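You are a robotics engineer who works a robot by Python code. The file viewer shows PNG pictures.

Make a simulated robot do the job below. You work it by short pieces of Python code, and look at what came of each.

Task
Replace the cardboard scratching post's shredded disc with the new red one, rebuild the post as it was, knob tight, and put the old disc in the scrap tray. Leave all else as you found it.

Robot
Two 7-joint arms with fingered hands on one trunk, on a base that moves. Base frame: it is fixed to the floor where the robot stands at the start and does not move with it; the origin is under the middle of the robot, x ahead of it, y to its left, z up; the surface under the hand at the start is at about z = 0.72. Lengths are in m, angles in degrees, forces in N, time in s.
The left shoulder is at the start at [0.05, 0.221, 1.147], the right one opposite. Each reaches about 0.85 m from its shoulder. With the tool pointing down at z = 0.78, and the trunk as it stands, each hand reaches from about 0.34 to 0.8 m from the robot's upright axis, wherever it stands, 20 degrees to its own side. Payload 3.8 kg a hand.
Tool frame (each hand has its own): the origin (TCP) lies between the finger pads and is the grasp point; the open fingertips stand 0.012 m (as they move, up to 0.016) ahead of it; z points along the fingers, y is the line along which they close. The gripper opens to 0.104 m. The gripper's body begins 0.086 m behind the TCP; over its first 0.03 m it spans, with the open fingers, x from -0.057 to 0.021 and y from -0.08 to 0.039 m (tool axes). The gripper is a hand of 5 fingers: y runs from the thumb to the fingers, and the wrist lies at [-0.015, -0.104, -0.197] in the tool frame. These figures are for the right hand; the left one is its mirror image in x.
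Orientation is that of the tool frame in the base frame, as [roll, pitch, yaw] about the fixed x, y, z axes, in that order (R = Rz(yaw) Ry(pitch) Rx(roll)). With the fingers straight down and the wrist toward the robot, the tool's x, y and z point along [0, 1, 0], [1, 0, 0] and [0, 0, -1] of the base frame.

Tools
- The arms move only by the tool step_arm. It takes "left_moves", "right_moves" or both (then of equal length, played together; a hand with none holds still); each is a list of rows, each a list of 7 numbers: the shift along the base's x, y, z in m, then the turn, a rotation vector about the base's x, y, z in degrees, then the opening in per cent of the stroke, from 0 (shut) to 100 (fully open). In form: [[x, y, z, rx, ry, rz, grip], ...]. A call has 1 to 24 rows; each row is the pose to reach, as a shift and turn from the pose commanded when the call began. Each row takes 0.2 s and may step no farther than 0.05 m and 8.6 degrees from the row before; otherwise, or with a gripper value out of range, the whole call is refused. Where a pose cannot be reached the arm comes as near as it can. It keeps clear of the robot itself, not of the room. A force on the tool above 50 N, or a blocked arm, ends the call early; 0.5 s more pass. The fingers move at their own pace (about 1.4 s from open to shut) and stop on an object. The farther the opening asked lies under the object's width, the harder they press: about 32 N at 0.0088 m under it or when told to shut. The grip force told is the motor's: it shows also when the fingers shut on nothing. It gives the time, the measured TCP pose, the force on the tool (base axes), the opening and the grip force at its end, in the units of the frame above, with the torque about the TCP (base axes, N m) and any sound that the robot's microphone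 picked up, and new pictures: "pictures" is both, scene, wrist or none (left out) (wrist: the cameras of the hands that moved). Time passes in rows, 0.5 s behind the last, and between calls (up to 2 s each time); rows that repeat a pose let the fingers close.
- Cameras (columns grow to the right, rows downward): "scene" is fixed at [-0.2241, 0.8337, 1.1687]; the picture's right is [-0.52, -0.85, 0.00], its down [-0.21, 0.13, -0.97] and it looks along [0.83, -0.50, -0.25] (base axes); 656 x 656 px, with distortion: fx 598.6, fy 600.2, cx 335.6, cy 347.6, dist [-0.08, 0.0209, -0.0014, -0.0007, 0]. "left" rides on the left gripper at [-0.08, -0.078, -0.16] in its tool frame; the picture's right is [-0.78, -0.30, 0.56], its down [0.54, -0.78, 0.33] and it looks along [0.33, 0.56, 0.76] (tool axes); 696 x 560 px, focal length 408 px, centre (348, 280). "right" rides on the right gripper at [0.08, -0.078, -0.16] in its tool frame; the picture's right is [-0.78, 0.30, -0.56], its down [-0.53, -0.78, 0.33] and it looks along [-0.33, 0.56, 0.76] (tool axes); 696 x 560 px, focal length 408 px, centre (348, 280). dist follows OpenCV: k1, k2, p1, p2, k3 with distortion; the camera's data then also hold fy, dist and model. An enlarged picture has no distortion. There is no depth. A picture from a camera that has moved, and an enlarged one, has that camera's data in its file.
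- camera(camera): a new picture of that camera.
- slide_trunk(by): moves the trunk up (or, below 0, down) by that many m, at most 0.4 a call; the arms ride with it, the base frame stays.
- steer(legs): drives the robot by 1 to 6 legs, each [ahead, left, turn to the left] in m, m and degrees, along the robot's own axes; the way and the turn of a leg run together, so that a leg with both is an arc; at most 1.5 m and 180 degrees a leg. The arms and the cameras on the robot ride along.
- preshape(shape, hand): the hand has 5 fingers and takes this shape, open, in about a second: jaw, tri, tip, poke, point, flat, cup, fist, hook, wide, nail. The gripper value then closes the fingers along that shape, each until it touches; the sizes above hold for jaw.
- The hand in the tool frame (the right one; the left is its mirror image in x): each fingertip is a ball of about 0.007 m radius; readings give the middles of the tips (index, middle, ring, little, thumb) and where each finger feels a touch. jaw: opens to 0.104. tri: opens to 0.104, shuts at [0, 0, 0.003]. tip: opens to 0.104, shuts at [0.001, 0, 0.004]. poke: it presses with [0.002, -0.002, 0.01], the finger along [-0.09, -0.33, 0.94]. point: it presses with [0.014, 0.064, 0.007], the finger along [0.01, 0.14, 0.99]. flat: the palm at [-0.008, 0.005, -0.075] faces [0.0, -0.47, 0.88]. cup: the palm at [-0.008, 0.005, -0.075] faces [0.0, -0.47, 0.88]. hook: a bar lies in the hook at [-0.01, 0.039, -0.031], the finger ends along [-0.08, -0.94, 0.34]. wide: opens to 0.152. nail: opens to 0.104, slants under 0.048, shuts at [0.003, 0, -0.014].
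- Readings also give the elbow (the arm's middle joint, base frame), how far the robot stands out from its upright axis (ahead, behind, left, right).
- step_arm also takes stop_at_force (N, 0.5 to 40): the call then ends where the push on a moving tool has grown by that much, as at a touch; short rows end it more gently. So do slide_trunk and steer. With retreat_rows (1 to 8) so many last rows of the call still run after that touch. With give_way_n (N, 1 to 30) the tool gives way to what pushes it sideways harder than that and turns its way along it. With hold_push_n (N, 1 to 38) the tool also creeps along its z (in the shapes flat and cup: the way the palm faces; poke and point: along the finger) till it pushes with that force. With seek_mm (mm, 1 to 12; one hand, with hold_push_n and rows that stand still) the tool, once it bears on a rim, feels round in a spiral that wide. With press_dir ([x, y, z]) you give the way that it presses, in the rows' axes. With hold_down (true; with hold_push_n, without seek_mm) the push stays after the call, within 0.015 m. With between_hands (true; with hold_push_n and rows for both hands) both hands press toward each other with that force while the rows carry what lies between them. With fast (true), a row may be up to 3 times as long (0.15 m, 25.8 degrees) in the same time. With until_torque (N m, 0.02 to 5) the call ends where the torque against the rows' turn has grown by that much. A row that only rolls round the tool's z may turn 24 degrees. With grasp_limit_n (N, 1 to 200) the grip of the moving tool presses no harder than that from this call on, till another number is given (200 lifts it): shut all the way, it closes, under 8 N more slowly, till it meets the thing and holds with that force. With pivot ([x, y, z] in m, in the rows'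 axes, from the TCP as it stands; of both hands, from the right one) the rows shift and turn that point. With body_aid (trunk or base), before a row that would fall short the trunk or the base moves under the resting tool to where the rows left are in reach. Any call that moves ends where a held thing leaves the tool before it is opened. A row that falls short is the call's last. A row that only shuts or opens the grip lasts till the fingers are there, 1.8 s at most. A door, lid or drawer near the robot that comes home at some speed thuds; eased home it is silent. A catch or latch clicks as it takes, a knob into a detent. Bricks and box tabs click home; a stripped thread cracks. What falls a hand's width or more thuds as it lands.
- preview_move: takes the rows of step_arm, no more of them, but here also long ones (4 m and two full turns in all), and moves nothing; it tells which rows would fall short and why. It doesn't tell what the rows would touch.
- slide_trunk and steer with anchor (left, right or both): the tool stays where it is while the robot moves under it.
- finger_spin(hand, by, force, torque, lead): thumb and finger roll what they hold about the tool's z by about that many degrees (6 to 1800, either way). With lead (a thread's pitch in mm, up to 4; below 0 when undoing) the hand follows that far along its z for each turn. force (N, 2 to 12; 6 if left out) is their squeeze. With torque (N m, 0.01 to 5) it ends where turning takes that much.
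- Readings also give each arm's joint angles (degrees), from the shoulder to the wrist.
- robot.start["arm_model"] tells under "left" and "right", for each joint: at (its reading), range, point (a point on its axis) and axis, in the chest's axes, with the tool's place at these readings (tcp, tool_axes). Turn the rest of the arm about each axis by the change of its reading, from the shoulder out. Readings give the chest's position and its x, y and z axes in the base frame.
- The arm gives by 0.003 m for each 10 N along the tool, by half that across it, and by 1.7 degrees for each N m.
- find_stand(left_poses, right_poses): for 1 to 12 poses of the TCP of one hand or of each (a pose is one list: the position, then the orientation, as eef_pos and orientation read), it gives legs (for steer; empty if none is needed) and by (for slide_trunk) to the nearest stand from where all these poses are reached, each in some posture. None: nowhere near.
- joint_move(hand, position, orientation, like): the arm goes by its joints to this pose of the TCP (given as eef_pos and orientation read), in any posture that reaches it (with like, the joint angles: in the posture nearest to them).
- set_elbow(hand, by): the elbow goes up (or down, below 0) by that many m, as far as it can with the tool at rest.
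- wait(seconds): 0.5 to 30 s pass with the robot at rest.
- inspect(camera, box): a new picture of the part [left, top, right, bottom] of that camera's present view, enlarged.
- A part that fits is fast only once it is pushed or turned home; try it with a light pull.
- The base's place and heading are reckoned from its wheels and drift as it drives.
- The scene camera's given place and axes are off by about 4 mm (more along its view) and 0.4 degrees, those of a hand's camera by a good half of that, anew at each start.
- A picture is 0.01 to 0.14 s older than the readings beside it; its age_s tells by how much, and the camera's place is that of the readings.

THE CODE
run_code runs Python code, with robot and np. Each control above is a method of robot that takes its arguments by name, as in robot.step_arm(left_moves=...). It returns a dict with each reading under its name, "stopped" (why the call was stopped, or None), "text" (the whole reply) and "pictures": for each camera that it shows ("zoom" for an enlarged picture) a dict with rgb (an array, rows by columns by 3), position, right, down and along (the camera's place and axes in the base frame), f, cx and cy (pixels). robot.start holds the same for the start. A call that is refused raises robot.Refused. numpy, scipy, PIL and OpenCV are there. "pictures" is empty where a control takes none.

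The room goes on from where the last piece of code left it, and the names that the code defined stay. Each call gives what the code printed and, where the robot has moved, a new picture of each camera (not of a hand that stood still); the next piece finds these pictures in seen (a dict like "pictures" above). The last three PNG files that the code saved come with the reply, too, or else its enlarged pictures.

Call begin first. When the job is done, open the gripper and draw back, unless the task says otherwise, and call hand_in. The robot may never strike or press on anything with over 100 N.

Request:
begin()

```text
The code runs in /workdir/runs/start0.
t: 0.0
left_eef_pos: [0.3858, 0.4537, 1.0847]
left_orientation: [180.0, 0.0, 90.0]
left_wrist_force: [0.2, 0.8, 0.3]
left_torque: [-0.02, -0.01, 0.02]
left_grip_width: 0.104
left_finger_force: 0.0
left_shape: jaw
left_fingertips: [[-0.0064, 0.0586, 0.0023], [0.0107, 0.0586, 0.0038], [0.0273, 0.06, 0.0007], [0.0432, 0.0566, -0.0186], [-0.0005, -0.0591, 0.0012]]
left_joint angles: [-3.7, 66.7, 52.9, 119.4, 77.6, -98.8, 10.3]
left_elbow: [0.0482, 0.4987, 1.0519]
right_eef_pos: [0.6012, 0.0215, 1.0203]
right_orientation: [-180.0, 0.0, 90.0]
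right_wrist_force: [0.2, 0.4, -0.4]
right_torque: [0.0, 0.01, -0.01]
right_grip_width: 0.1036
right_finger_force: 0.0
right_shape: jaw
right_fingertips: [[0.0062, 0.0582, 0.0028], [-0.0107, 0.0593, 0.0039], [-0.0275, 0.0589, 0.0003], [-0.0437, 0.0567, -0.0183], [0.0001, -0.0592, 0.002]]
right_joint angles: [92.4, 15.0, -70.8, 82.7, -131.2, 89.5, -119.4]
right_elbow: [0.338, -0.2705, 1.1295]
trunk travel left (down, up): [-0.225, 0.231]
robot x, y, heading: [0.001, -0.005, 0.1]
stands out: [0.677, 0.316, 0.563, 0.343]
chest position: [0.011, 0.0001, 1.1521]
chest axes: [[0.99, 0.0, -0.1411], [0.0, 1.0, -0.0001], [0.1411, 0.0001, 0.99]]
at 0 s; pictures: scene, right, left
```

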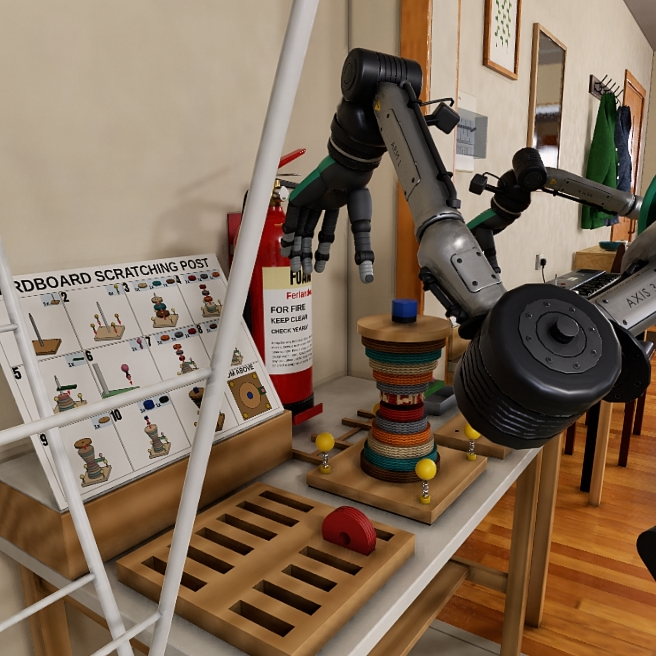

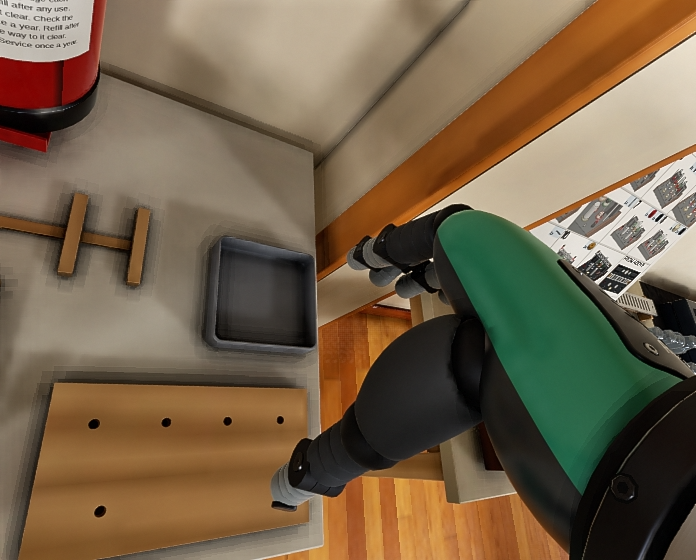

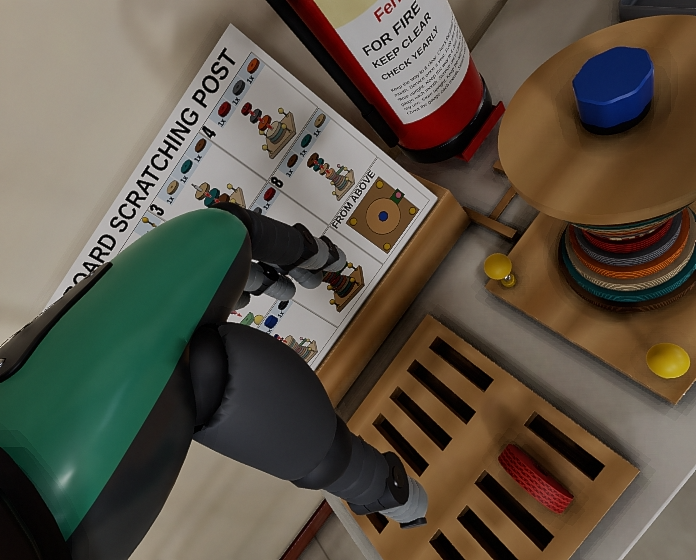

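```python
from PIL import Image
import json
def save(p,name):
    Image.fromarray(np.asarray(p['rgb']).astype('uint8')).save(name)
r=robot.inspect(camera='scene',box=[0,240,290,530]); save(r['pictures']['zoom'],'a.png')
r=robot.inspect(camera='scene',box=[300,280,520,540]); save(r['pictures']['zoom'],'b.png')
r=robot.inspect(camera='left',box=[120,20,450,380]); save(r['pictures']['zoom'],'c.png')
print(r['text'])
print(robot.start.keys())
for k,v in robot.start['pictures'].items():
    print(k,{a:b for a,b in v.items() if a!='rgb'})
print(robot.start['arm_model'])
```

```text
1.56 times; it has an f, cx and cy of its own
dict_keys(['stopped', 'text', 't', 'left_eef_pos', 'left_orientation', 'left_wrist_force', 'left_torque', 'left_grip_width', 'left_finger_force', 'left_shape', 'left_fingertips', 'left_joint angles', 'left_elbow', 'right_eef_pos', 'right_orientation', 'right_wrist_force', 'right_torque', 'right_grip_width', 'right_finger_force', 'right_shape', 'right_fingertips', 'right_joint angles', 'right_elbow', 'trunk travel left (down, up)', 'robot x, y, heading', 'stands out', 'chest position', 'chest axes', 'pictures', 'arm_model'])
scene {'position': array([-0.2241,  0.8337,  1.1687]), 'right': array([-0.5188, -0.8549,  0.    ]), 'down': array([-0.2108,  0.1279, -0.9691]), 'along': array([ 0.8285, -0.5028, -0.2465]), 'f': 598.6, 'cx': 335.6, 'cy': 347.6, 'fy': 600.2, 'dist': array([-0.08  ,  0.0209, -0.0014, -0.0007,  0.    ]), 'model': 'radial', 'age_s': 0.046}
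right {'position': array([0.5231, 0.1012, 1.1806]), 'right': array([ 0.2969, -0.7767,  0.5556]), 'down': array([-0.7779, -0.5341, -0.331 ]), 'along': array([ 0.5538, -0.3339, -0.7628]), 'f': 408.4, 'cx': 348.0, 'cy': 280.0, 'age_s': 0.042}
left {'position': array([0.3088, 0.3722, 1.2443]), 'right': array([-0.2954, -0.7774, -0.5553]), 'down': array([-0.7772,  0.5336, -0.3336]), 'along': array([ 0.5556,  0.3331, -0.7617]), 'f': 408.4, 'cx': 348.0, 'cy': 280.0, 'age_s': 0.024}
{'left': {'at': [-3.74, 66.73, 52.94, 119.41, 77.62, -98.79, 10.27], 'range': [[-66.0, 170.0], [-23.0, 147.0], [-147.0, 147.0], [2.0, 144.0], [-164.0, 164.0], [-115.0, 115.0], [-172.0, 172.0]], 'point': [[0.0397, 0.1519, 0.0002], [0.0397, 0.221, 0.0003], [0.0374, 0.3014, -0.0343], [0.0514, 0.4986, -0.0943], [0.1208, 0.5083, -0.0108], [0.2497, 0.4689, 0.1669], [0.2887, 0.4688, 0.1281]], 'axis': [[0.0, -1.0, -0.0001], [0.9979, 0.0, -0.0649], [0.0257, -0.9187, 0.394], [0.7604, -0.238, -0.6043], [-0.5779, 0.1767, -0.7967], [-0.1265, -0.9839, -0.1264], [-0.7084, 0.0004, 0.7058]], 'slides': [False, False, False, False, False, False, False], 'tcp': [0.3809, 0.4538, -0.0137], 'tool_axes': [[0.0007, 1.0, 0.0001], [0.99, -0.0008, 0.141], [0.141, 0.0, -0.99]]}, 'right': {'at': [92.4, 15.04, -70.79, 82.65, -131.24, 89.5, -119.38], 'range': [[-66.0, 170.0], [-23.0, 147.0], [-147.0, 147.0], [2.0, 144.0], [-164.0, 164.0], [-115.0, 115.0], [-172.0, 172.0]], 'point': [[0.0397, -0.1522, 0.0002], [0.0397, -0.2212, 0.0002], [0.1242, -0.244, 0.0038], [0.3283, -0.27, 0.0221], [0.3927, -0.1896, 0.0579], [0.4713, 0.0047, 0.1341], [0.5103, 0.0047, 0.0952]], 'axis': [[0.0, -1.0, -0.0001], [0.0421, 0.0001, -0.9991], [0.9649, -0.2594, 0.0406], [-0.1251, -0.3179, 0.9398], [0.3524, 0.8713, 0.3416], [-0.615, 0.4907, -0.6173], [0.7085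, 0.0001, -0.7057]], 'slides': [False, False, False, False, False, False, False], 'tcp': [0.6025, 0.0197, -0.0465], 'tool_axes': [[0.0, 1.0, 0.0002], [0.99, 0.0, 0.1411], [0.1411, 0.0002, -0.99]]}}
at 0 s; pictures: a.png, b.png, c.png
```

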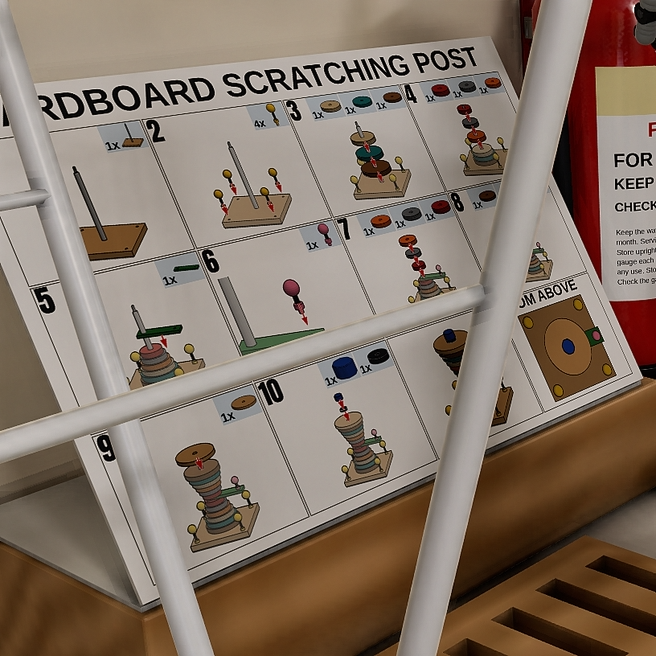

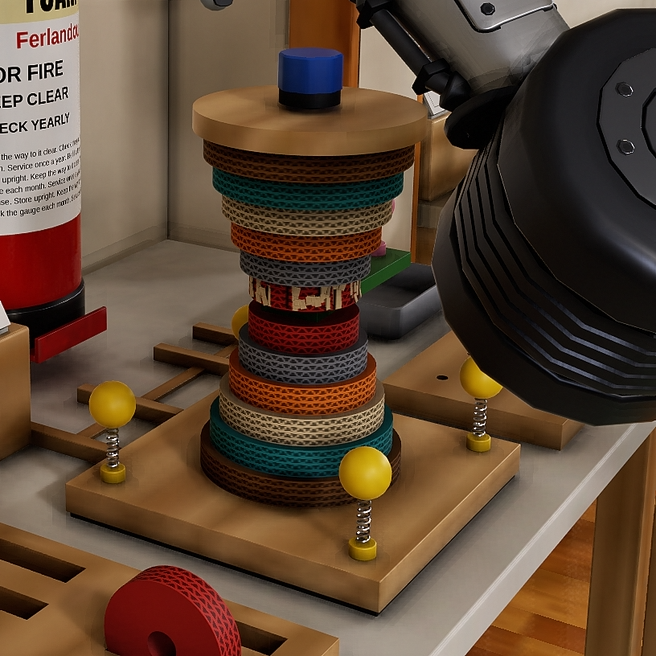

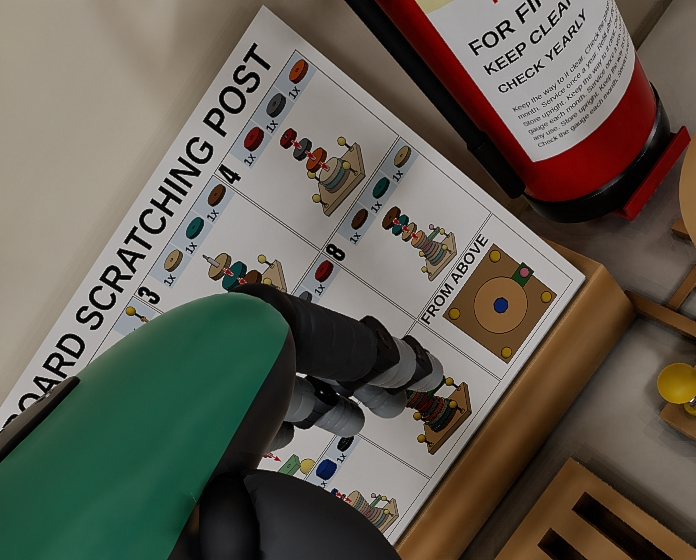

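```python
import time, cv2
from scipy.spatial.transform import Rotation as Rot
np.set_printoptions(precision=4,suppress=True,linewidth=150)
r=robot.inspect(camera='scene',box=[350,285,460,395]); save(r['pictures']['zoom'],'a.png'); 
print({a:b for a,b in r['pictures']['zoom'].items() if a!='rgb'})
r=robot.inspect(camera='scene',box=[350,350,470,470]); save(r['pictures']['zoom'],'b.png')
r=robot.inspect(camera='scene',box=[100,440,440,656]); save(r['pictures']['zoom'],'c.png')
S0=robot.start['pictures']
```

```text
{'position': array([-0.2241,  0.8337,  1.1687]), 'right': array([-0.5188, -0.8549,  0.    ]), 'down': array([-0.2108,  0.1279, -0.9691]), 'along': array([ 0.8285, -0.5028, -0.2465]), 'f': 3551.8, 'cx': -85.6, 'cy': 372.8, 'age_s': 0.046}
at 0 s; pictures: a.png, b.png, c.png
```

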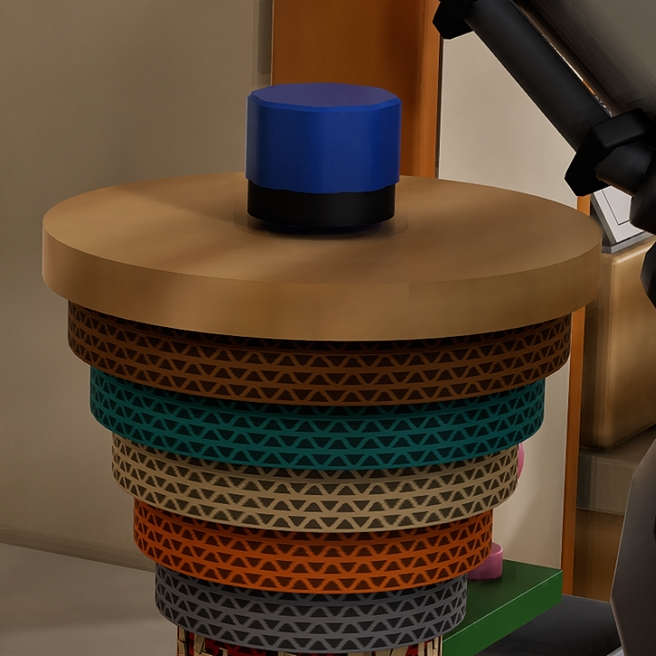

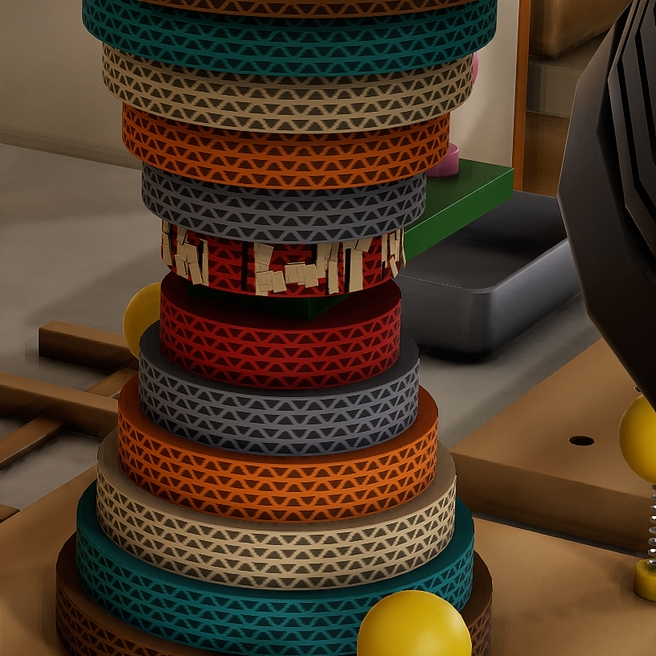

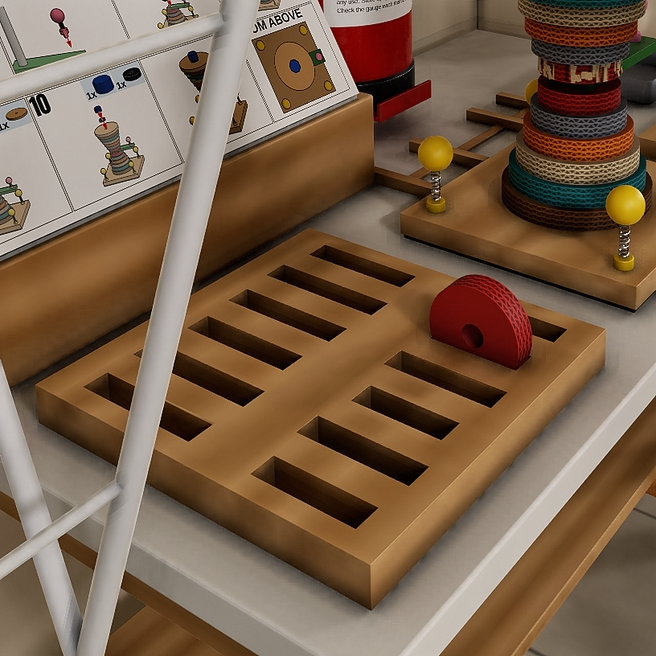

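```python
def ray(p,u,v):
    if 'dist' in p and p['dist'] is not None:
        K=np.array([[p['f'],0,p['cx']],[0,p.get('fy',p['f']),p['cy']],[0,0,1]])
        x,y=cv2.undistortPoints(np.array([[[u,v]]],float),K,np.array(p['dist'],float))[0,0]
    else:
        x=(u-p['cx'])/p['f']; y=(v-p['cy'])/p.get('fy',p['f'])
    d=x*np.array(p['right'])+y*np.array(p['down'])+np.array(p['along'])
    return np.array(p['position'],float), d/np.linalg.norm(d)
def onz(p,u,v,z):
    o,d=ray(p,u,v); return o+d*(z-o[2])/d[2]
def tri(*obs):
    A=np.zeros((3,3));b=np.zeros(3); R=[]
    for p,u,v in obs:
        o,d=ray(p,u,v); M=np.eye(3)-np.outer(d,d); A+=M;b+=M@o; R.append((o,M))
    x=np.linalg.solve(A,b)
    return x,[round(float(np.linalg.norm(M@(x-o))),4) for o,M in R]
def proj(p,X):
    X=np.atleast_2d(X)-np.array(p['position'])
    c=np.stack([X@p['right'],X@p['down'],X@p['along']],1)
    x=c[:,0]/c[:,2];y=c[:,1]/c[:,2]
    if 'dist' in p and p['dist'] is not None:
        k1,k2,p1,p2,k3=p['dist']; r2=x*x+y*y; g=1+k1*r2+k2*r2*r2+k3*r2**3
        x,y=x*g+2*p1*x*y+p2*(r2+2*x*x), y*g+p1*(r2+2*y*y)+2*p2*x*y
    return np.stack([p['f']*x+p['cx'],p.get('fy',p['f'])*y+p['cy']],1)
sc,L,Rr=S0['scene'],S0['left'],S0['right']
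print('knob top',tri((sc,404,301),(L,613,76)))
print('ball near-left',tri((sc,325,441),(L,498,266)))
print('ball near',tri((sc,426,469),(L,667,361)))
print('base corner',tri((sc,307,474),(L,486,288)))
print('base corner near',tri((sc,431,509),(L,675,405)))
print('rack corner',tri((sc,261,481),(L,429,314)))
print('rack corner2',tri((sc,415,534),(L,640,470)))
print('red top',tri((sc,350,508),(L,536,477)))
for n,(u,v) in dict(tray1=(220,237),tray2=(314,254),tray3=(316,349),tray4=(205,345)).items(): print(n,onz(Rr,u,v,0.75))
for n,(u,v) in dict(b1=(54,383),b2=(308,389),b3=(308,522),h1=(94,424),h2=(166,423),h3=(227,421),h4=(280,420),h5=(100,512)).items(): print(n,onz(Rr,u,v,0.74))
for n,(u,v) in dict(t1=(313,152),t2=(322,545),t3=(103,72)).items(): print(n,onz(Rr,u,v,0.72))
for n,(u,v) in dict(t1=(541,447),t2=(352,656),t3=(350,377),t4=(0,540)).items(): print(n,onz(sc,u,v,0.72))
```

```text
knob top (array([0.4962, 0.2682, 1.0105]), [0.0045, 0.0045])
ball near-left (array([0.5361, 0.3885, 0.7911]), [0.0032, 0.0032])
ball near (array([0.3729, 0.3153, 0.7921]), [0.0045, 0.0045])
base corner (array([0.5445, 0.4174, 0.7376]), [0.003, 0.003])
base corner near (array([0.3429, 0.328 , 0.7465]), [0.0049, 0.0049])
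rack corner (array([0.5498, 0.4971, 0.7444]), [0.001, 0.001])
rack corner2 (array([0.3055, 0.3858, 0.7451]), [0.0051, 0.0051])
red top (array([0.3307, 0.4674, 0.7935]), [0.0077, 0.0077])
tray1 [0.7821 0.0849 0.75  ]
tray2 [ 0.8393 -0.0273  0.75  ]
tray3 [ 0.7224 -0.0802  0.75  ]
tray4 [0.6621 0.0386 0.75  ]
b1 [0.574  0.1332 0.74  ]
b2 [ 0.6774 -0.0936  0.74  ]
b3 [ 0.5508 -0.1485  0.74  ]
h1 [0.5572 0.0871 0.74  ]
h2 [0.5814 0.0328 0.74  ]
h3 [ 0.6065 -0.0207  0.74  ]
h4 [ 0.6312 -0.0751  0.74  ]
h5 [0.4997 0.0445 0.74  ]
t1 [1.0264 0.0361 0.72  ]
t2 [ 0.5368 -0.1857  0.72  ]
t3 [0.9064 0.3019 0.72  ]
t1 [ 0.4478 -0.0199  0.72  ]
t2 [0.1931 0.5609 0.72  ]
t3 [1.0056 0.0445 0.72  ]
t4 [0.6124 0.8608 0.72  ]
at 0 s; pictures: none, as the robot has not moved
```

```python
ST=dict(robot.start)
def Rof(o): return Rot.from_euler('xyz',o,degrees=True)
def pose(h,s=None):
    s=s or ST
    return np.array(s[h+'_eef_pos'],float),Rof(s[h+'_orientation'])
CMD={h:pose(h) for h in('left','right')}
GR={'left':100.,'right':100.}
def upd(r):
    for k,v in r.items():
        if k not in('pictures',): ST[k]=v
    return r
def brief(h,r=None):
    r=r or ST
    print(h,'t',r['t'],'pos',r[h+'_eef_pos'],'ori',r[h+'_orientation'],'F',r[h+'_wrist_force'],'T',r[h+'_torque'],'w',r[h+'_grip_width'],'gf',r[h+'_finger_force'],'elb',r[h+'_elbow'],'stop',r.get('stopped'))
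def sync(h): CMD[h]=pose(h)
def rows_to(h,p,R,g=None,step=0.04,astep=7.0,n=None,start=None):
    p0,R0=start or CMD[h]
    p=np.array(p,float); dv=p-p0; rv=(R*R0.inv()).as_rotvec(degrees=True)
    if n is None: n=int(max(1,np.ceil(np.linalg.norm(dv)/step),np.ceil(np.linalg.norm(rv)/astep)))
    return [(p0+dv*i/n, Rot.from_rotvec(rv*i/n,degrees=True)*R0) for i in range(1,n+1)]
def rel(h,poses,g):
    p0,R0=CMD[h]
    return [[*map(float,p-p0),*map(float,(R*R0.inv()).as_rotvec(degrees=True)),float(g)] for p,R in poses]
def play(h,poses,g=None,quiet=False,**kw):
    if g is None: g=GR[h]
    GR[h]=g
    for i in range(0,len(poses),24):
        ch=poses[i:i+24]
        r=upd(robot.step_arm(**{h+'_moves':rel(h,ch,g)},**kw))
        pm,Rm=pose(h)
        CMD[h]=ch[-1]
        err=np.linalg.norm(pm-ch[-1][0]); ae=np.degrees((Rm*ch[-1][1].inv()).magnitude())
        if r['stopped'] or err>0.006 or ae>3 or any(k in kw for k in('hold_push_n','give_way_n')):
            sync(h)
            print('NOTE err %.4f %.1f'%(err,ae),r['stopped'])
            print('\n'.join(extra(r)))
            break
        ex=extra(r)
        if ex and not quiet: print('\n'.join(ex))
    if not quiet: brief(h,r)
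    return r
STD=('t:','left_eef','left_ori','left_wrist_f','left_torque','left_grip_w','left_finger_f','left_shape','left_fingertips','left_joint','left_elbow','right_eef','right_ori','right_wrist_f','right_torque','right_grip_w','right_finger_f','right_shape','right_fingertips','right_joint','right_elbow','trunk travel','robot x','stands out','chest')
def extra(r): return [l for l in r['text'].split('\n') if l.strip() and not l.startswith(STD)]
def go(h,p=None,R=None,g=None,step=0.04,astep=7.0,n=None,**kw):
    if p is None: p=CMD[h][0]
    if R is None: R=CMD[h][1]
    return play(h,rows_to(h,p,R,step=step,astep=astep,n=n),g,**kw)
def prev(h,*wps):
    st=CMD[h]; P=[]
    for p,R in wps:
        P+=rows_to(h,p,R,step=0.15,astep=25,start=st); st=P[-1]
    r=robot.preview_move(**{h+'_moves':rel(h,P,GR[h])})
    print(r['text']); return r
RD=Rof([180,0,90])
def Rz(a): return Rot.from_euler('z',a,degrees=True)
def Rx(a): return Rot.from_euler('x',a,degrees=True)
def Ry(a): return Rot.from_euler('y',a,degrees=True)
r=prev('left',([0.36,0.42,1.10],Rz(55)*RD))
print(r.keys())
```

```text
every row is in reach
left fingertips at the last pose, as now bent (base frame): [[0.399, 0.464, 1.097], [0.385, 0.475, 1.096], [0.372, 0.485, 1.1], [0.358, 0.492, 1.119], [0.327, 0.372, 1.098]]
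dict_keys(['stopped', 'text', 'every row is in reach', 'left fingertips at the last pose, as now bent (base frame)', 'pictures'])
at 0 s; pictures: scene
```

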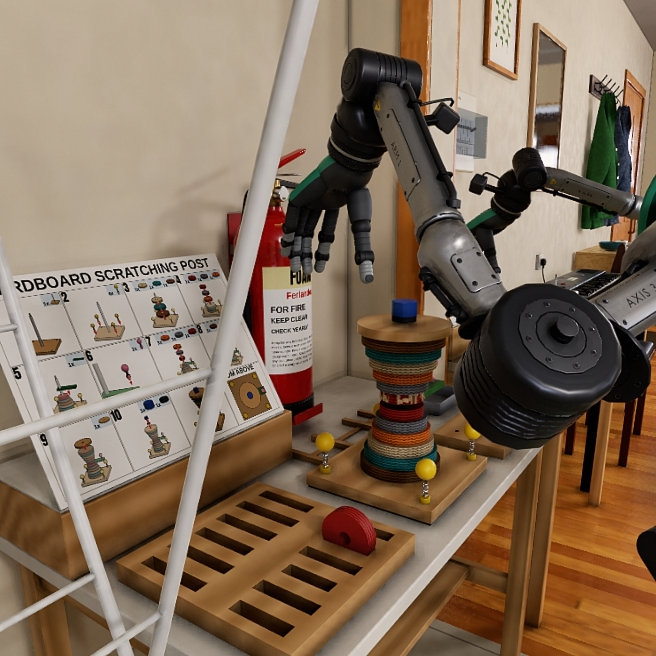

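```python
r=go('left',[0.39,0.41,1.09],Rz(30)*RD)
PL1=robot.camera(camera='left')['pictures']['left']; save(PL1,'a.png')
r=go('left',[0.39,0.41,1.09],Rz(55)*RD)
print(r['left_joint angles'])
```

```text
left joints allow a turn about the tool's z of: [210.0, -130.0]
left t 1.5 pos [0.3912, 0.4108, 1.0901] ori [-180.0, 0.0, 120.2] F [-0.2, 0.4, 0.5] T [0.01, 0.0, -0.03] w 0.104 gf 0.0 elb [0.0618, 0.5102, 1.1005] stop None
left joints allow a turn about the tool's z of: [230.0, -110.0]
left t 2.7 pos [0.3907, 0.4114, 1.0895] ori [-180.0, 0.2, 145.0] F [0.3, 0.2, -1.1] T [-0.03, -0.01, -0.01] w 0.104 gf 0.0 elb [0.0742, 0.5132, 1.1571] stop None
[-5.1, 89.0, 41.1, 128.8, 67.7, -111.3, 81.6]
at 3 s; pictures: scene, left, a.png
```

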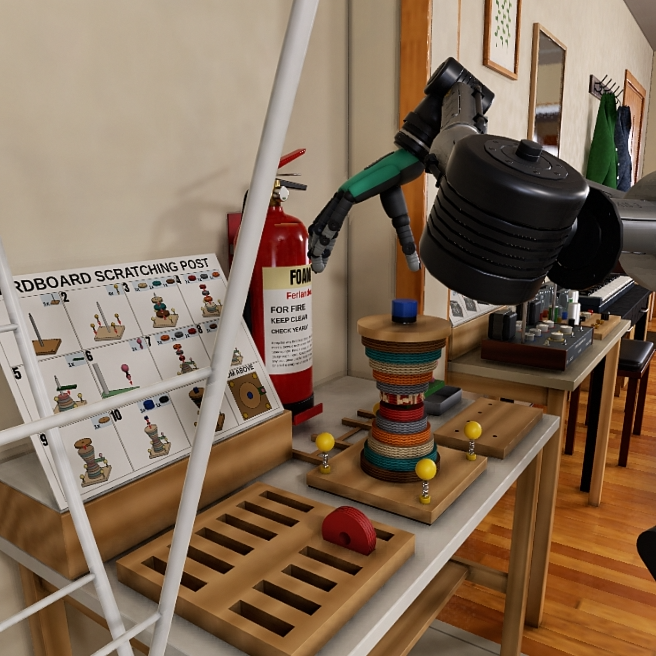

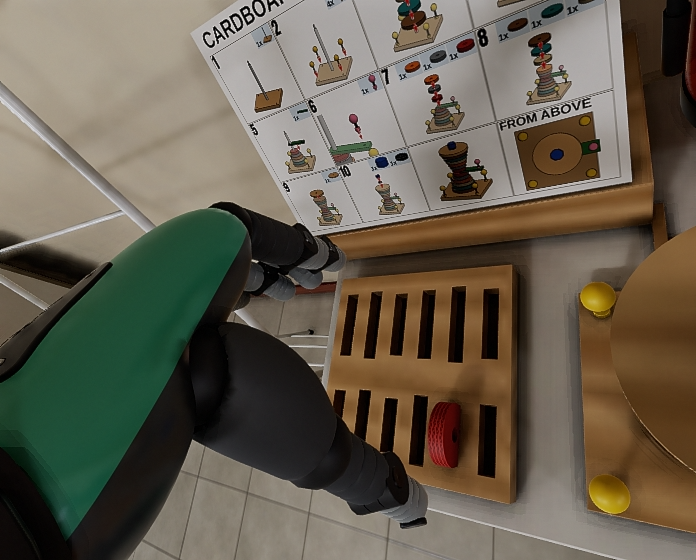

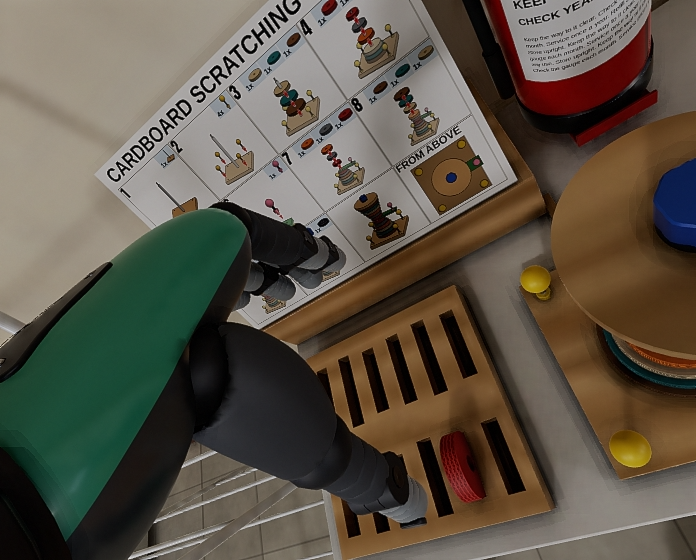

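```python
PL2=seen['left']; SC1=seen['scene']
def zoom(cam,box,name=None):
    p=robot.inspect(camera=cam,box=[int(b) for b in box])['pictures']['zoom']
    if name: save(p,name)
    return p
zoom('left',[260,0,620,240],'a.png')
zoom('left',[280,100,480,240],'b.png')
zoom('left',[380,380,520,500],'c.png')
def plane(p,a,b):
    o,d1=ray(p,*a);_,d2=ray(p,*b); n=np.cross(d1,d2); return o,n/np.linalg.norm(n)
o,n=plane(PL2,(0,92),(150,228))
for uv in[(305,0),(260,200),(215,380),(160,650)]:
    o2,d=ray(sc,*uv); t=((o-o2)@n)/(d@n); print(uv,o2+t*d)
```

```text
(305, 0) [0.4698 0.4558 1.4008]
(260, 200) [0.4037 0.5512 1.164 ]
(215, 380) [0.3533 0.6314 0.9814]
(160, 650) [0.2842 0.7298 0.734 ]
at 3 s; pictures: a.png, b.png, c.png
```

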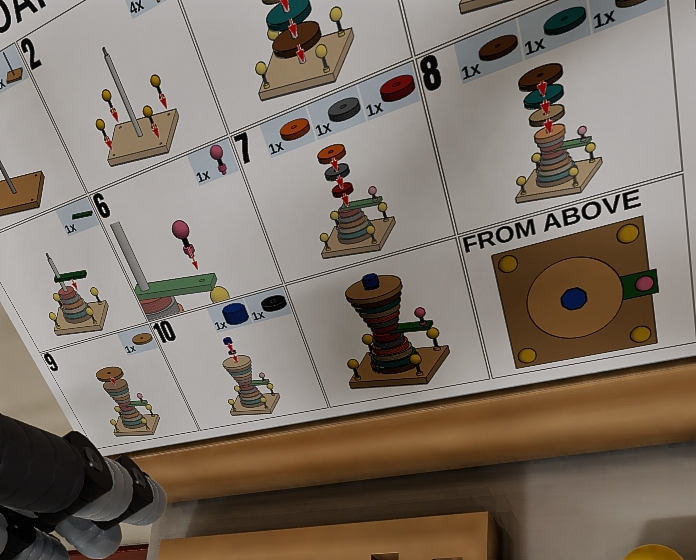

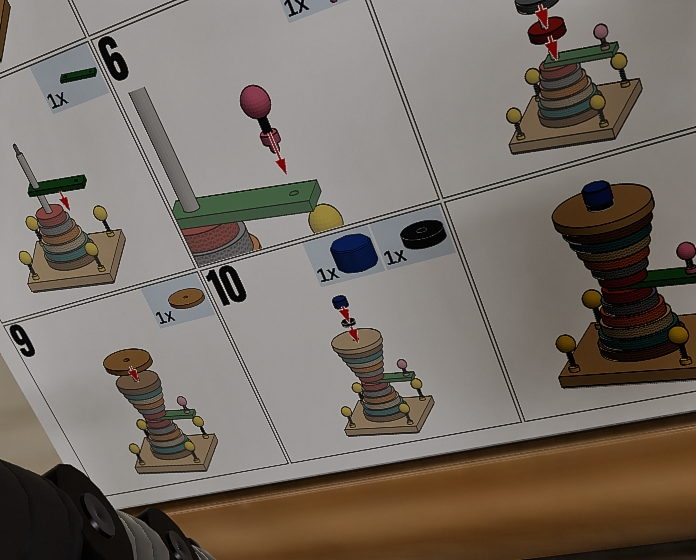

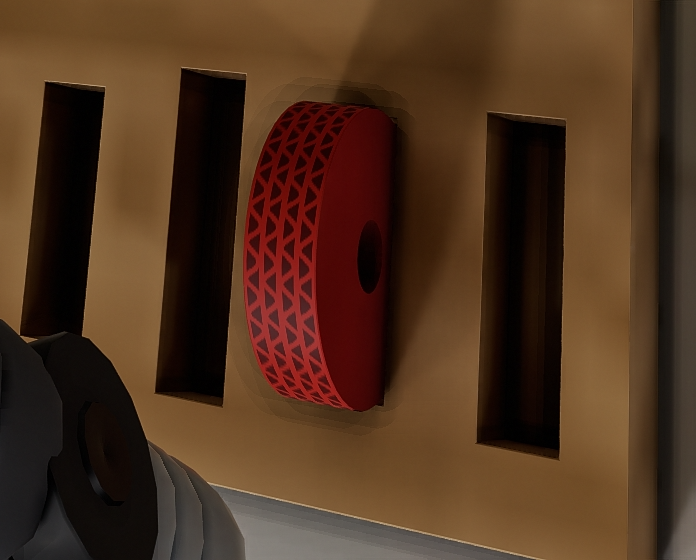

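```python
for uv in[(0,262),(60,470),(125,650)]:
    o2,d=ray(sc,*uv); t=((o-o2)@n)/(d@n); print(uv,o2+t*d)
r=go('left',[0.36,0.43,1.09],Rz(0)*RD)
Rt=Rz(90)*Ry(-20)*RD
r=prev('right',([0.52,-0.02,1.06],Rt))
```

```text
(0, 262) [0.4062 0.8171 1.1113]
(60, 470) [0.3457 0.7922 0.9202]
(125, 650) [0.2895 0.762  0.7438]
left joints allow a turn about the tool's z of: [180.0, -50.0]
left t 4.7 pos [0.3605, 0.4305, 1.0898] ori [-180.0, 0.2, 89.9] F [0.3, -1.4, 0.0] T [-0.03, 0.0, -0.05] w 0.104 gf 0.1 elb [0.0472, 0.4917, 1.0343] stop None
right hand would fall short: row 3, 4 (row 3: joint 7 at its end (1 is at the shoulder); short by 0.017 m and 16.0 degrees; another posture of the arm reaches the last pose; with body_aid the robot looks for a place from which the rows are in reach)
right fingertips at the last pose, as now bent (base frame): [[0.514, 0.034, 1.078], [0.531, 0.035, 1.077], [0.548, 0.034, 1.081], [0.563, 0.025, 1.098], [0.52, -0.076, 1.039]]
at 5 s; pictures: scene, left
```

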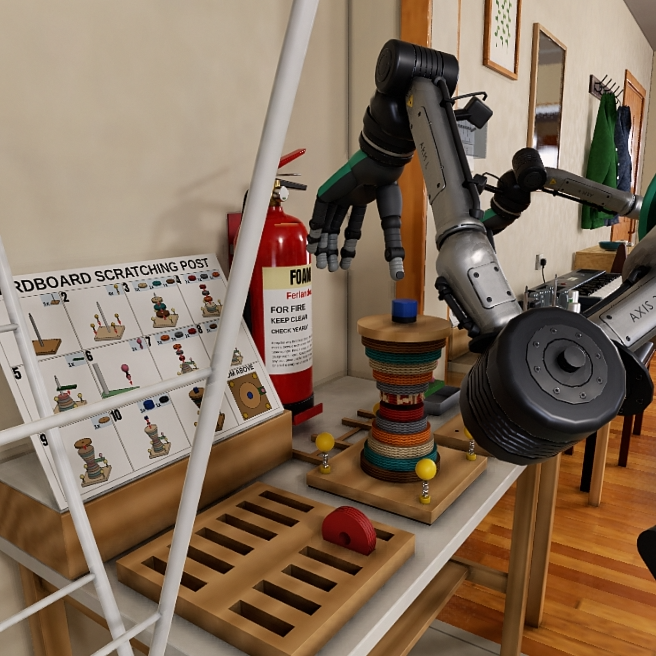

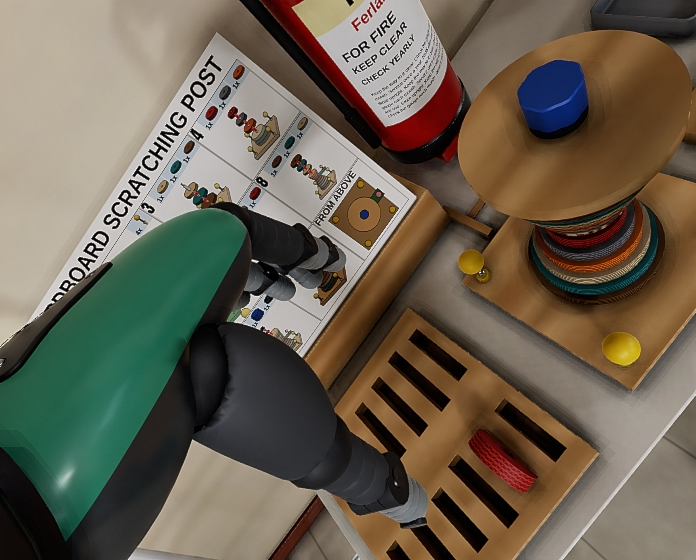

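```python
from scipy.optimize import least_squares
AM=robot.start['arm_model']
def chest(s=None):
    s=s or ST
    return np.array(s['chest position']),np.array(s['chest axes']).T
def fk(h,q,ch=None):
    m=AM[h]; Rc=np.eye(3); tc=np.zeros(3); pts=[]
    for i in range(7):
        a=np.array(m['axis'][i]);a=a/np.linalg.norm(a); p=np.array(m['point'][i])
        pts.append(Rc@p+tc)
        Ri=Rot.from_rotvec(a*np.radians(q[i]-m['at'][i])).as_matrix()
        tc=Rc@(p-Ri@p)+tc; Rc=Rc@Ri
    tcp=Rc@np.array(m['tcp'])+tc; Rt=Rc@np.array(m['tool_axes']).T
    c,C=ch or chest()
    return C@tcp+c, Rot.from_matrix(C@Rt), [C@p+c for p in pts]
for h in('left','right'):
    p,R,pts=fk(h,ST[h+'_joint angles']); print(h,p,R.as_euler('xyz',degrees=True),ST[h+'_eef_pos'],np.array(pts)[[1,3,5,6]])
def ik(h,p,R,q0,ch=None,wreg=0.002):
    rg=np.array(AM[h]['range']); lo=rg[:,0]+2;hi=rg[:,1]-2
    q0=np.clip(q0,lo+.1,hi-.1); mid=(lo+hi)/2; half=(hi-lo)/2
    def f(q):
        pp,RR,_=fk(h,q,ch)
        return np.r_[(pp-p)*10,(RR*R.inv()).as_rotvec(),wreg*((q-mid)/half)**3*10]
    s=least_squares(f,q0,bounds=(lo,hi),max_nfev=60)
    pp,RR,pts=fk(h,s.x,ch)
    return s.x,np.linalg.norm(pp-p),np.degrees((RR*R.inv()).magnitude()),pts
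def ikshow(h,p,R,q0,tag=''):
    q,e,a,pts=ik(h,np.array(p,float),R,np.array(q0,float))
    print(tag,np.round(q),'err %.4f %.1f'%(e,a),'elb',np.round(pts[3],2),'wr',np.round(pts[5],2)); return q
QN=[40,40,-20,90,50,-80,30]
for yaw in(0,30,60,90):
    ikshow('right',[0.496,0.268,1.0],Rz(yaw)*RD,QN,'knob %d'%yaw)
    ikshow('right',[0.58,0.0,0.76],Rz(yaw)*RD,QN,'board %d'%yaw)
print(ST['chest position'],ST['chest axes'],ST['left_joint angles'])
```

```text
left [0.3609 0.4317 1.0901] [179.9805   0.05    89.8117] [0.3605, 0.4305, 1.0898] [[0.051  0.2218 1.1493]
 [0.0491 0.4924 1.0356]
 [0.2564 0.4472 1.2873]
 [0.2896 0.447  1.2434]]
right [0.6023 0.0207 1.0209] [179.9881   0.0721  90.046 ] [0.6015, 0.0217, 1.0199] [[ 0.0509 -0.2204  1.1494]
 [ 0.3397 -0.269   1.1293]
 [ 0.4979  0.0059  1.2183]
 [ 0.531   0.0058  1.1742]]
knob 0 [105. -21. -90.  60.  60. -81.  83.] err 0.0037 4.6 elb [ 0.31 -0.09  1.18] wr [0.39 0.23 1.19]
board 0 [ 63.  18. -75.  81.  23. -70.  67.] err 0.0000 0.0 elb [ 0.29 -0.28  0.99] wr [ 0.48 -0.01  0.96]
knob 30 [104. -16. -88.  63.  66. -69.  54.] err 0.0000 0.0 elb [ 0.32 -0.11  1.18] wr [0.41 0.2  1.2 ]
board 30 [ 59.  23. -68.  81.  39. -55.  27.] err 0.0000 0.0 elb [ 0.28 -0.31  0.98] wr [ 0.5  -0.07  0.96]
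knob 60 [100. -12. -84.  61.  81. -60.  14.] err 0.0000 0.0 elb [ 0.33 -0.13  1.16] wr [0.46 0.17 1.2 ]
board 60 [ 61.  21. -65.  71.  68. -52. -22.] err 0.0000 0.0 elb [ 0.28 -0.3   0.99] wr [ 0.54 -0.1   0.96]
knob 90 [ 99. -18. -79.  42. 102. -66. -34.] err 0.0000 0.1 elb [ 0.32 -0.1   1.16] wr [0.51 0.16 1.2 ]
board 90 [ 67.  12. -64.  49.  90. -66. -67.] err 0.0000 0.0 elb [ 0.31 -0.26  1.01] wr [ 0.59 -0.1   0.96]
[0.0116, 0.0008, 1.1546] [[0.9903, 0.0, -0.1389], [0.0, 1.0, -0.0003], [0.1389, 0.0003, 0.9903]] [-1.6, 62.7, 54.8, 126.2, 77.8, -104.5, 13.2]
at 5 s; pictures: none, as the robot has not moved
```

```python
r=go('right',[0.55,-0.05,1.10]); 
r=go('right',[0.48,-0.24,1.10])
q=ikshow('right',[0.48,-0.24,1.10],RD,QN)
try:
    r=upd(robot.joint_move(hand='right',position=[0.48,-0.24,1.10],orientation=[180,0,90],like=[float(x) for x in q])); sync('right'); brief('right'); print(extra(r),r['right_joint angles'])
except robot.Refused as e: print('refused',e)
r=go('left',[0.44,0.33,1.12])
r=upd(robot.set_elbow(hand='left',by=-0.06)); brief('left'); print(extra(r),r['left_joint angles'],r['stands out'])
```

```text
right joints allow a turn about the tool's z of: [100.0, -40.0]
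right t 5.7 pos [0.5506, -0.0514, 1.1003] ori [179.9, -0.1, 90.0] F [-0.4, -0.5, 0.1] T [0.04, -0.02, -0.01] w 0.1036 gf 0.2 elb [0.3217, -0.3345, 1.1545] stop None
right joints allow a turn about the tool's z of: [150.0, -30.0]
right t 7.4 pos [0.4808, -0.2423, 1.1019] ori [-180.0, 0.0, 90.0] F [-0.4, 0.6, -0.1] T [0.04, 0.01, -0.02] w 0.1036 gf 0.1 elb [0.1929, -0.4781, 1.1396] stop None
 [112.  70. -78. 121.  78. -86.  50.] err 0.0000 0.0 elb [ 0.17 -0.49  1.18] wr [ 0.38 -0.25  1.3 ]
right t 12.8 pos [0.4809, -0.2398, 1.0991] ori [-179.8, 0.2, 90.0] F [0.1, 0.0, -0.2] T [-0.03, -0.04, -0.02] w 0.1037 gf 0.0 elb [0.1725, -0.4844, 1.181] stop None
[] [107.1, 70.0, -73.7, 120.7, 77.1, -86.3, 49.7]
left joints allow a turn about the tool's z of: [160.0, -140.0]
left t 14.8 pos [0.4388, 0.3309, 1.12] ori [-180.0, 0.1, 90.0] F [1.7, -0.8, -0.1] T [0.01, 0.01, 0.0] w 0.104 gf 0.1 elb [0.0808, 0.5118, 1.1937] stop None
left t 16.7 pos [0.4387, 0.3308, 1.1199] ori [-179.9, 0.1, 90.0] F [-0.2, 1.1, 0.1] T [-0.03, 0.07, 0.02] w 0.104 gf 0.0 elb [0.0888, 0.5088, 1.1803] stop None
['left hand out of reach, approached as far as the arm can: row 1'] [-29.5, 93.6, 67.3, 122.0, 87.1, -83.5, 35.6] [0.557, 0.316, 0.578, 0.557]
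at 17 s; pictures: scene, right, left
```

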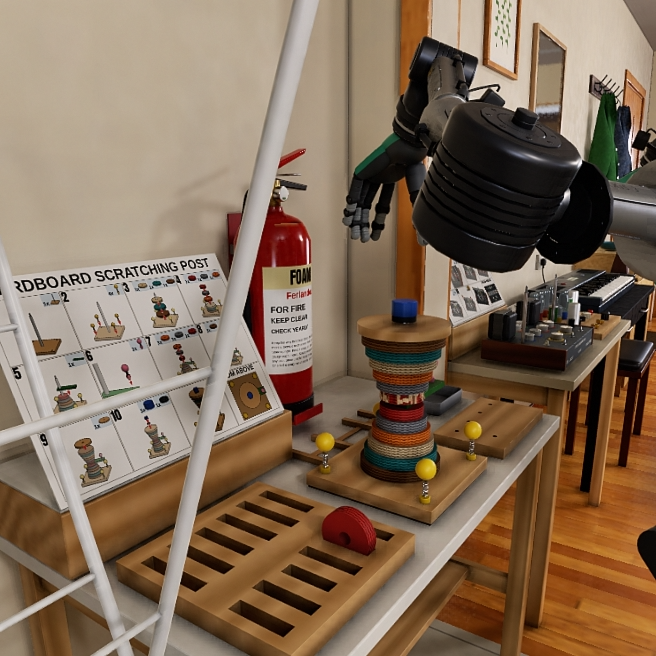

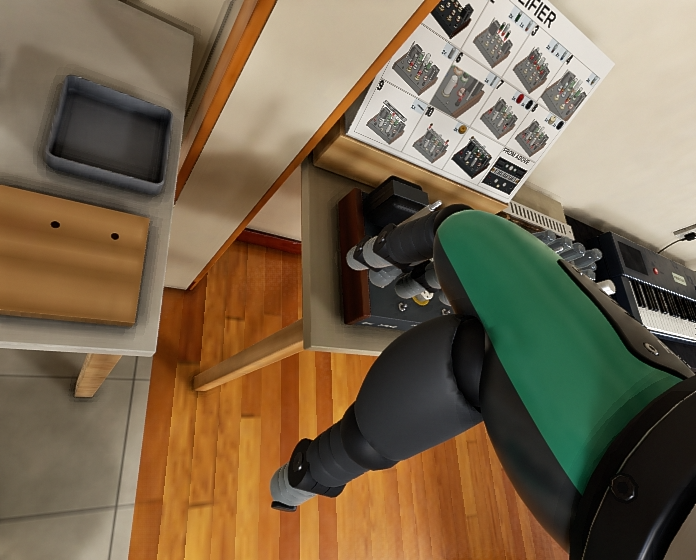

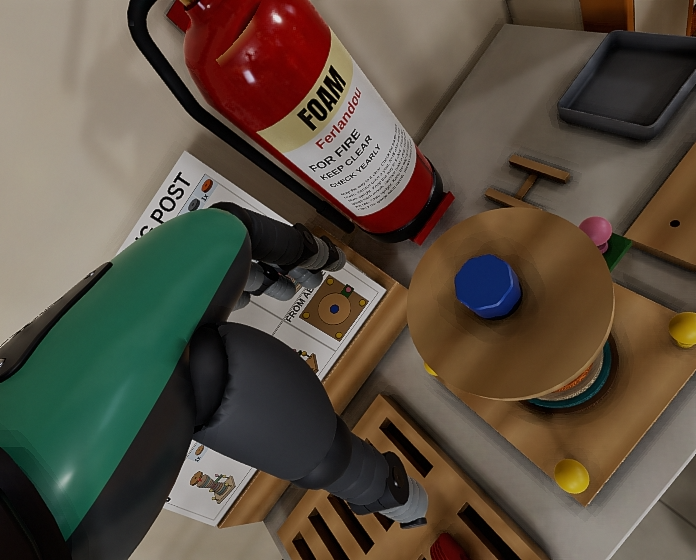

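```python
r=go('left',[0.46,0.36,1.12],Ry(-45)*RD)
print(r['left_joint angles'],r['stands out'])
r=upd(robot.set_elbow(hand='left',by=-0.08)); brief('left'); print(extra(r),r['left_joint angles'],r['stands out'])
```

```text
left joints allow a turn about the tool's z of: [220.0, 0.0]
left t 18.5 pos [0.4599, 0.3588, 1.1214] ori [135.2, 0.0, 90.1] F [0.7, -0.1, -0.2] T [0.03, 0.03, -0.01] w 0.104 gf 0.1 elb [-0.0252, 0.479, 1.0365] stop None
[-31.3, 56.8, 57.4, 143.4, 44.8, -44.3, 34.8] [0.556, 0.316, 0.552, 0.557]
left t 19.7 pos [0.4603, 0.3585, 1.1209] ori [135.2, -0.1, 90.1] F [-0.3, 0.2, 0.1] T [-0.01, 0.02, 0.01] w 0.104 gf 0.0 elb [0.024, 0.4383, 0.9539] stop None
[] [-6.3, 43.5, 42.4, 143.4, 46.6, -58.1, 17.9] [0.557, 0.316, 0.511, 0.557]
at 20 s; pictures: scene, left
```

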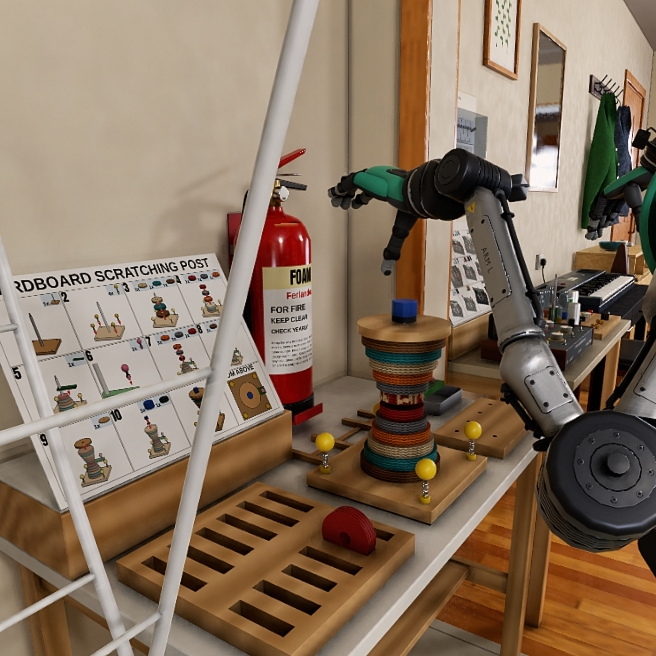

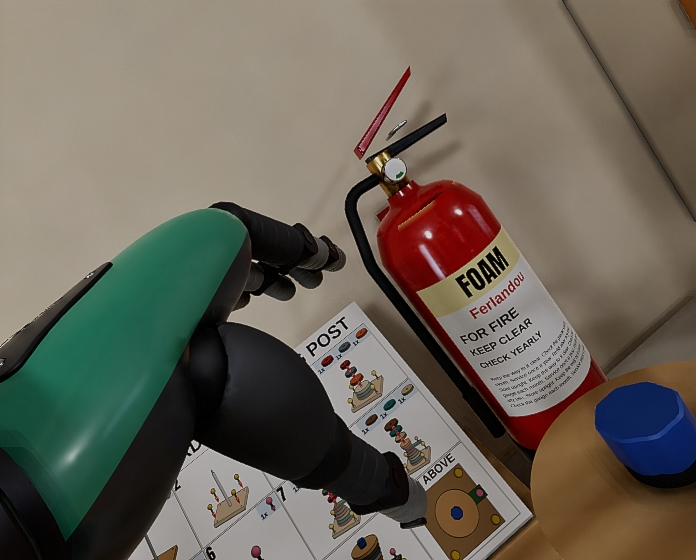

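```python
r=upd(robot.steer(legs=[[0,0,24.5]])); sync('left'); sync('right'); brief('left'); brief('right'); print(extra(r),r['robot x, y, heading'],r['stands out'],r['chest position'],r['chest axes'])
```

```text
left t 21.4 pos [0.2649, 0.5205, 1.1208] ori [134.9, 0.1, 114.8] F [0.0, 0.8, 0.4] T [0.0, -0.02, -0.04] w 0.104 gf 0.1 elb [-0.1659, 0.4059, 0.956] stop None
right t 21.4 pos [0.5353, -0.0157, 1.0998] ori [-179.9, -0.1, 115.0] F [0.0, 0.6, 0.2] T [-0.03, -0.01, 0.0] w 0.1037 gf 0.2 elb [0.3597, -0.3693, 1.1805] stop None
[] [-0.0016, -0.0015, 25.1] [0.556, 0.363, 0.511, 0.557] [0.0084, 0.003, 1.1568] [[0.8984, 0.4178, -0.1351], [-0.4217, 0.9068, 0.0003], [0.1227, 0.0567, 0.9908]]
at 21 s; pictures: scene, right, left
```

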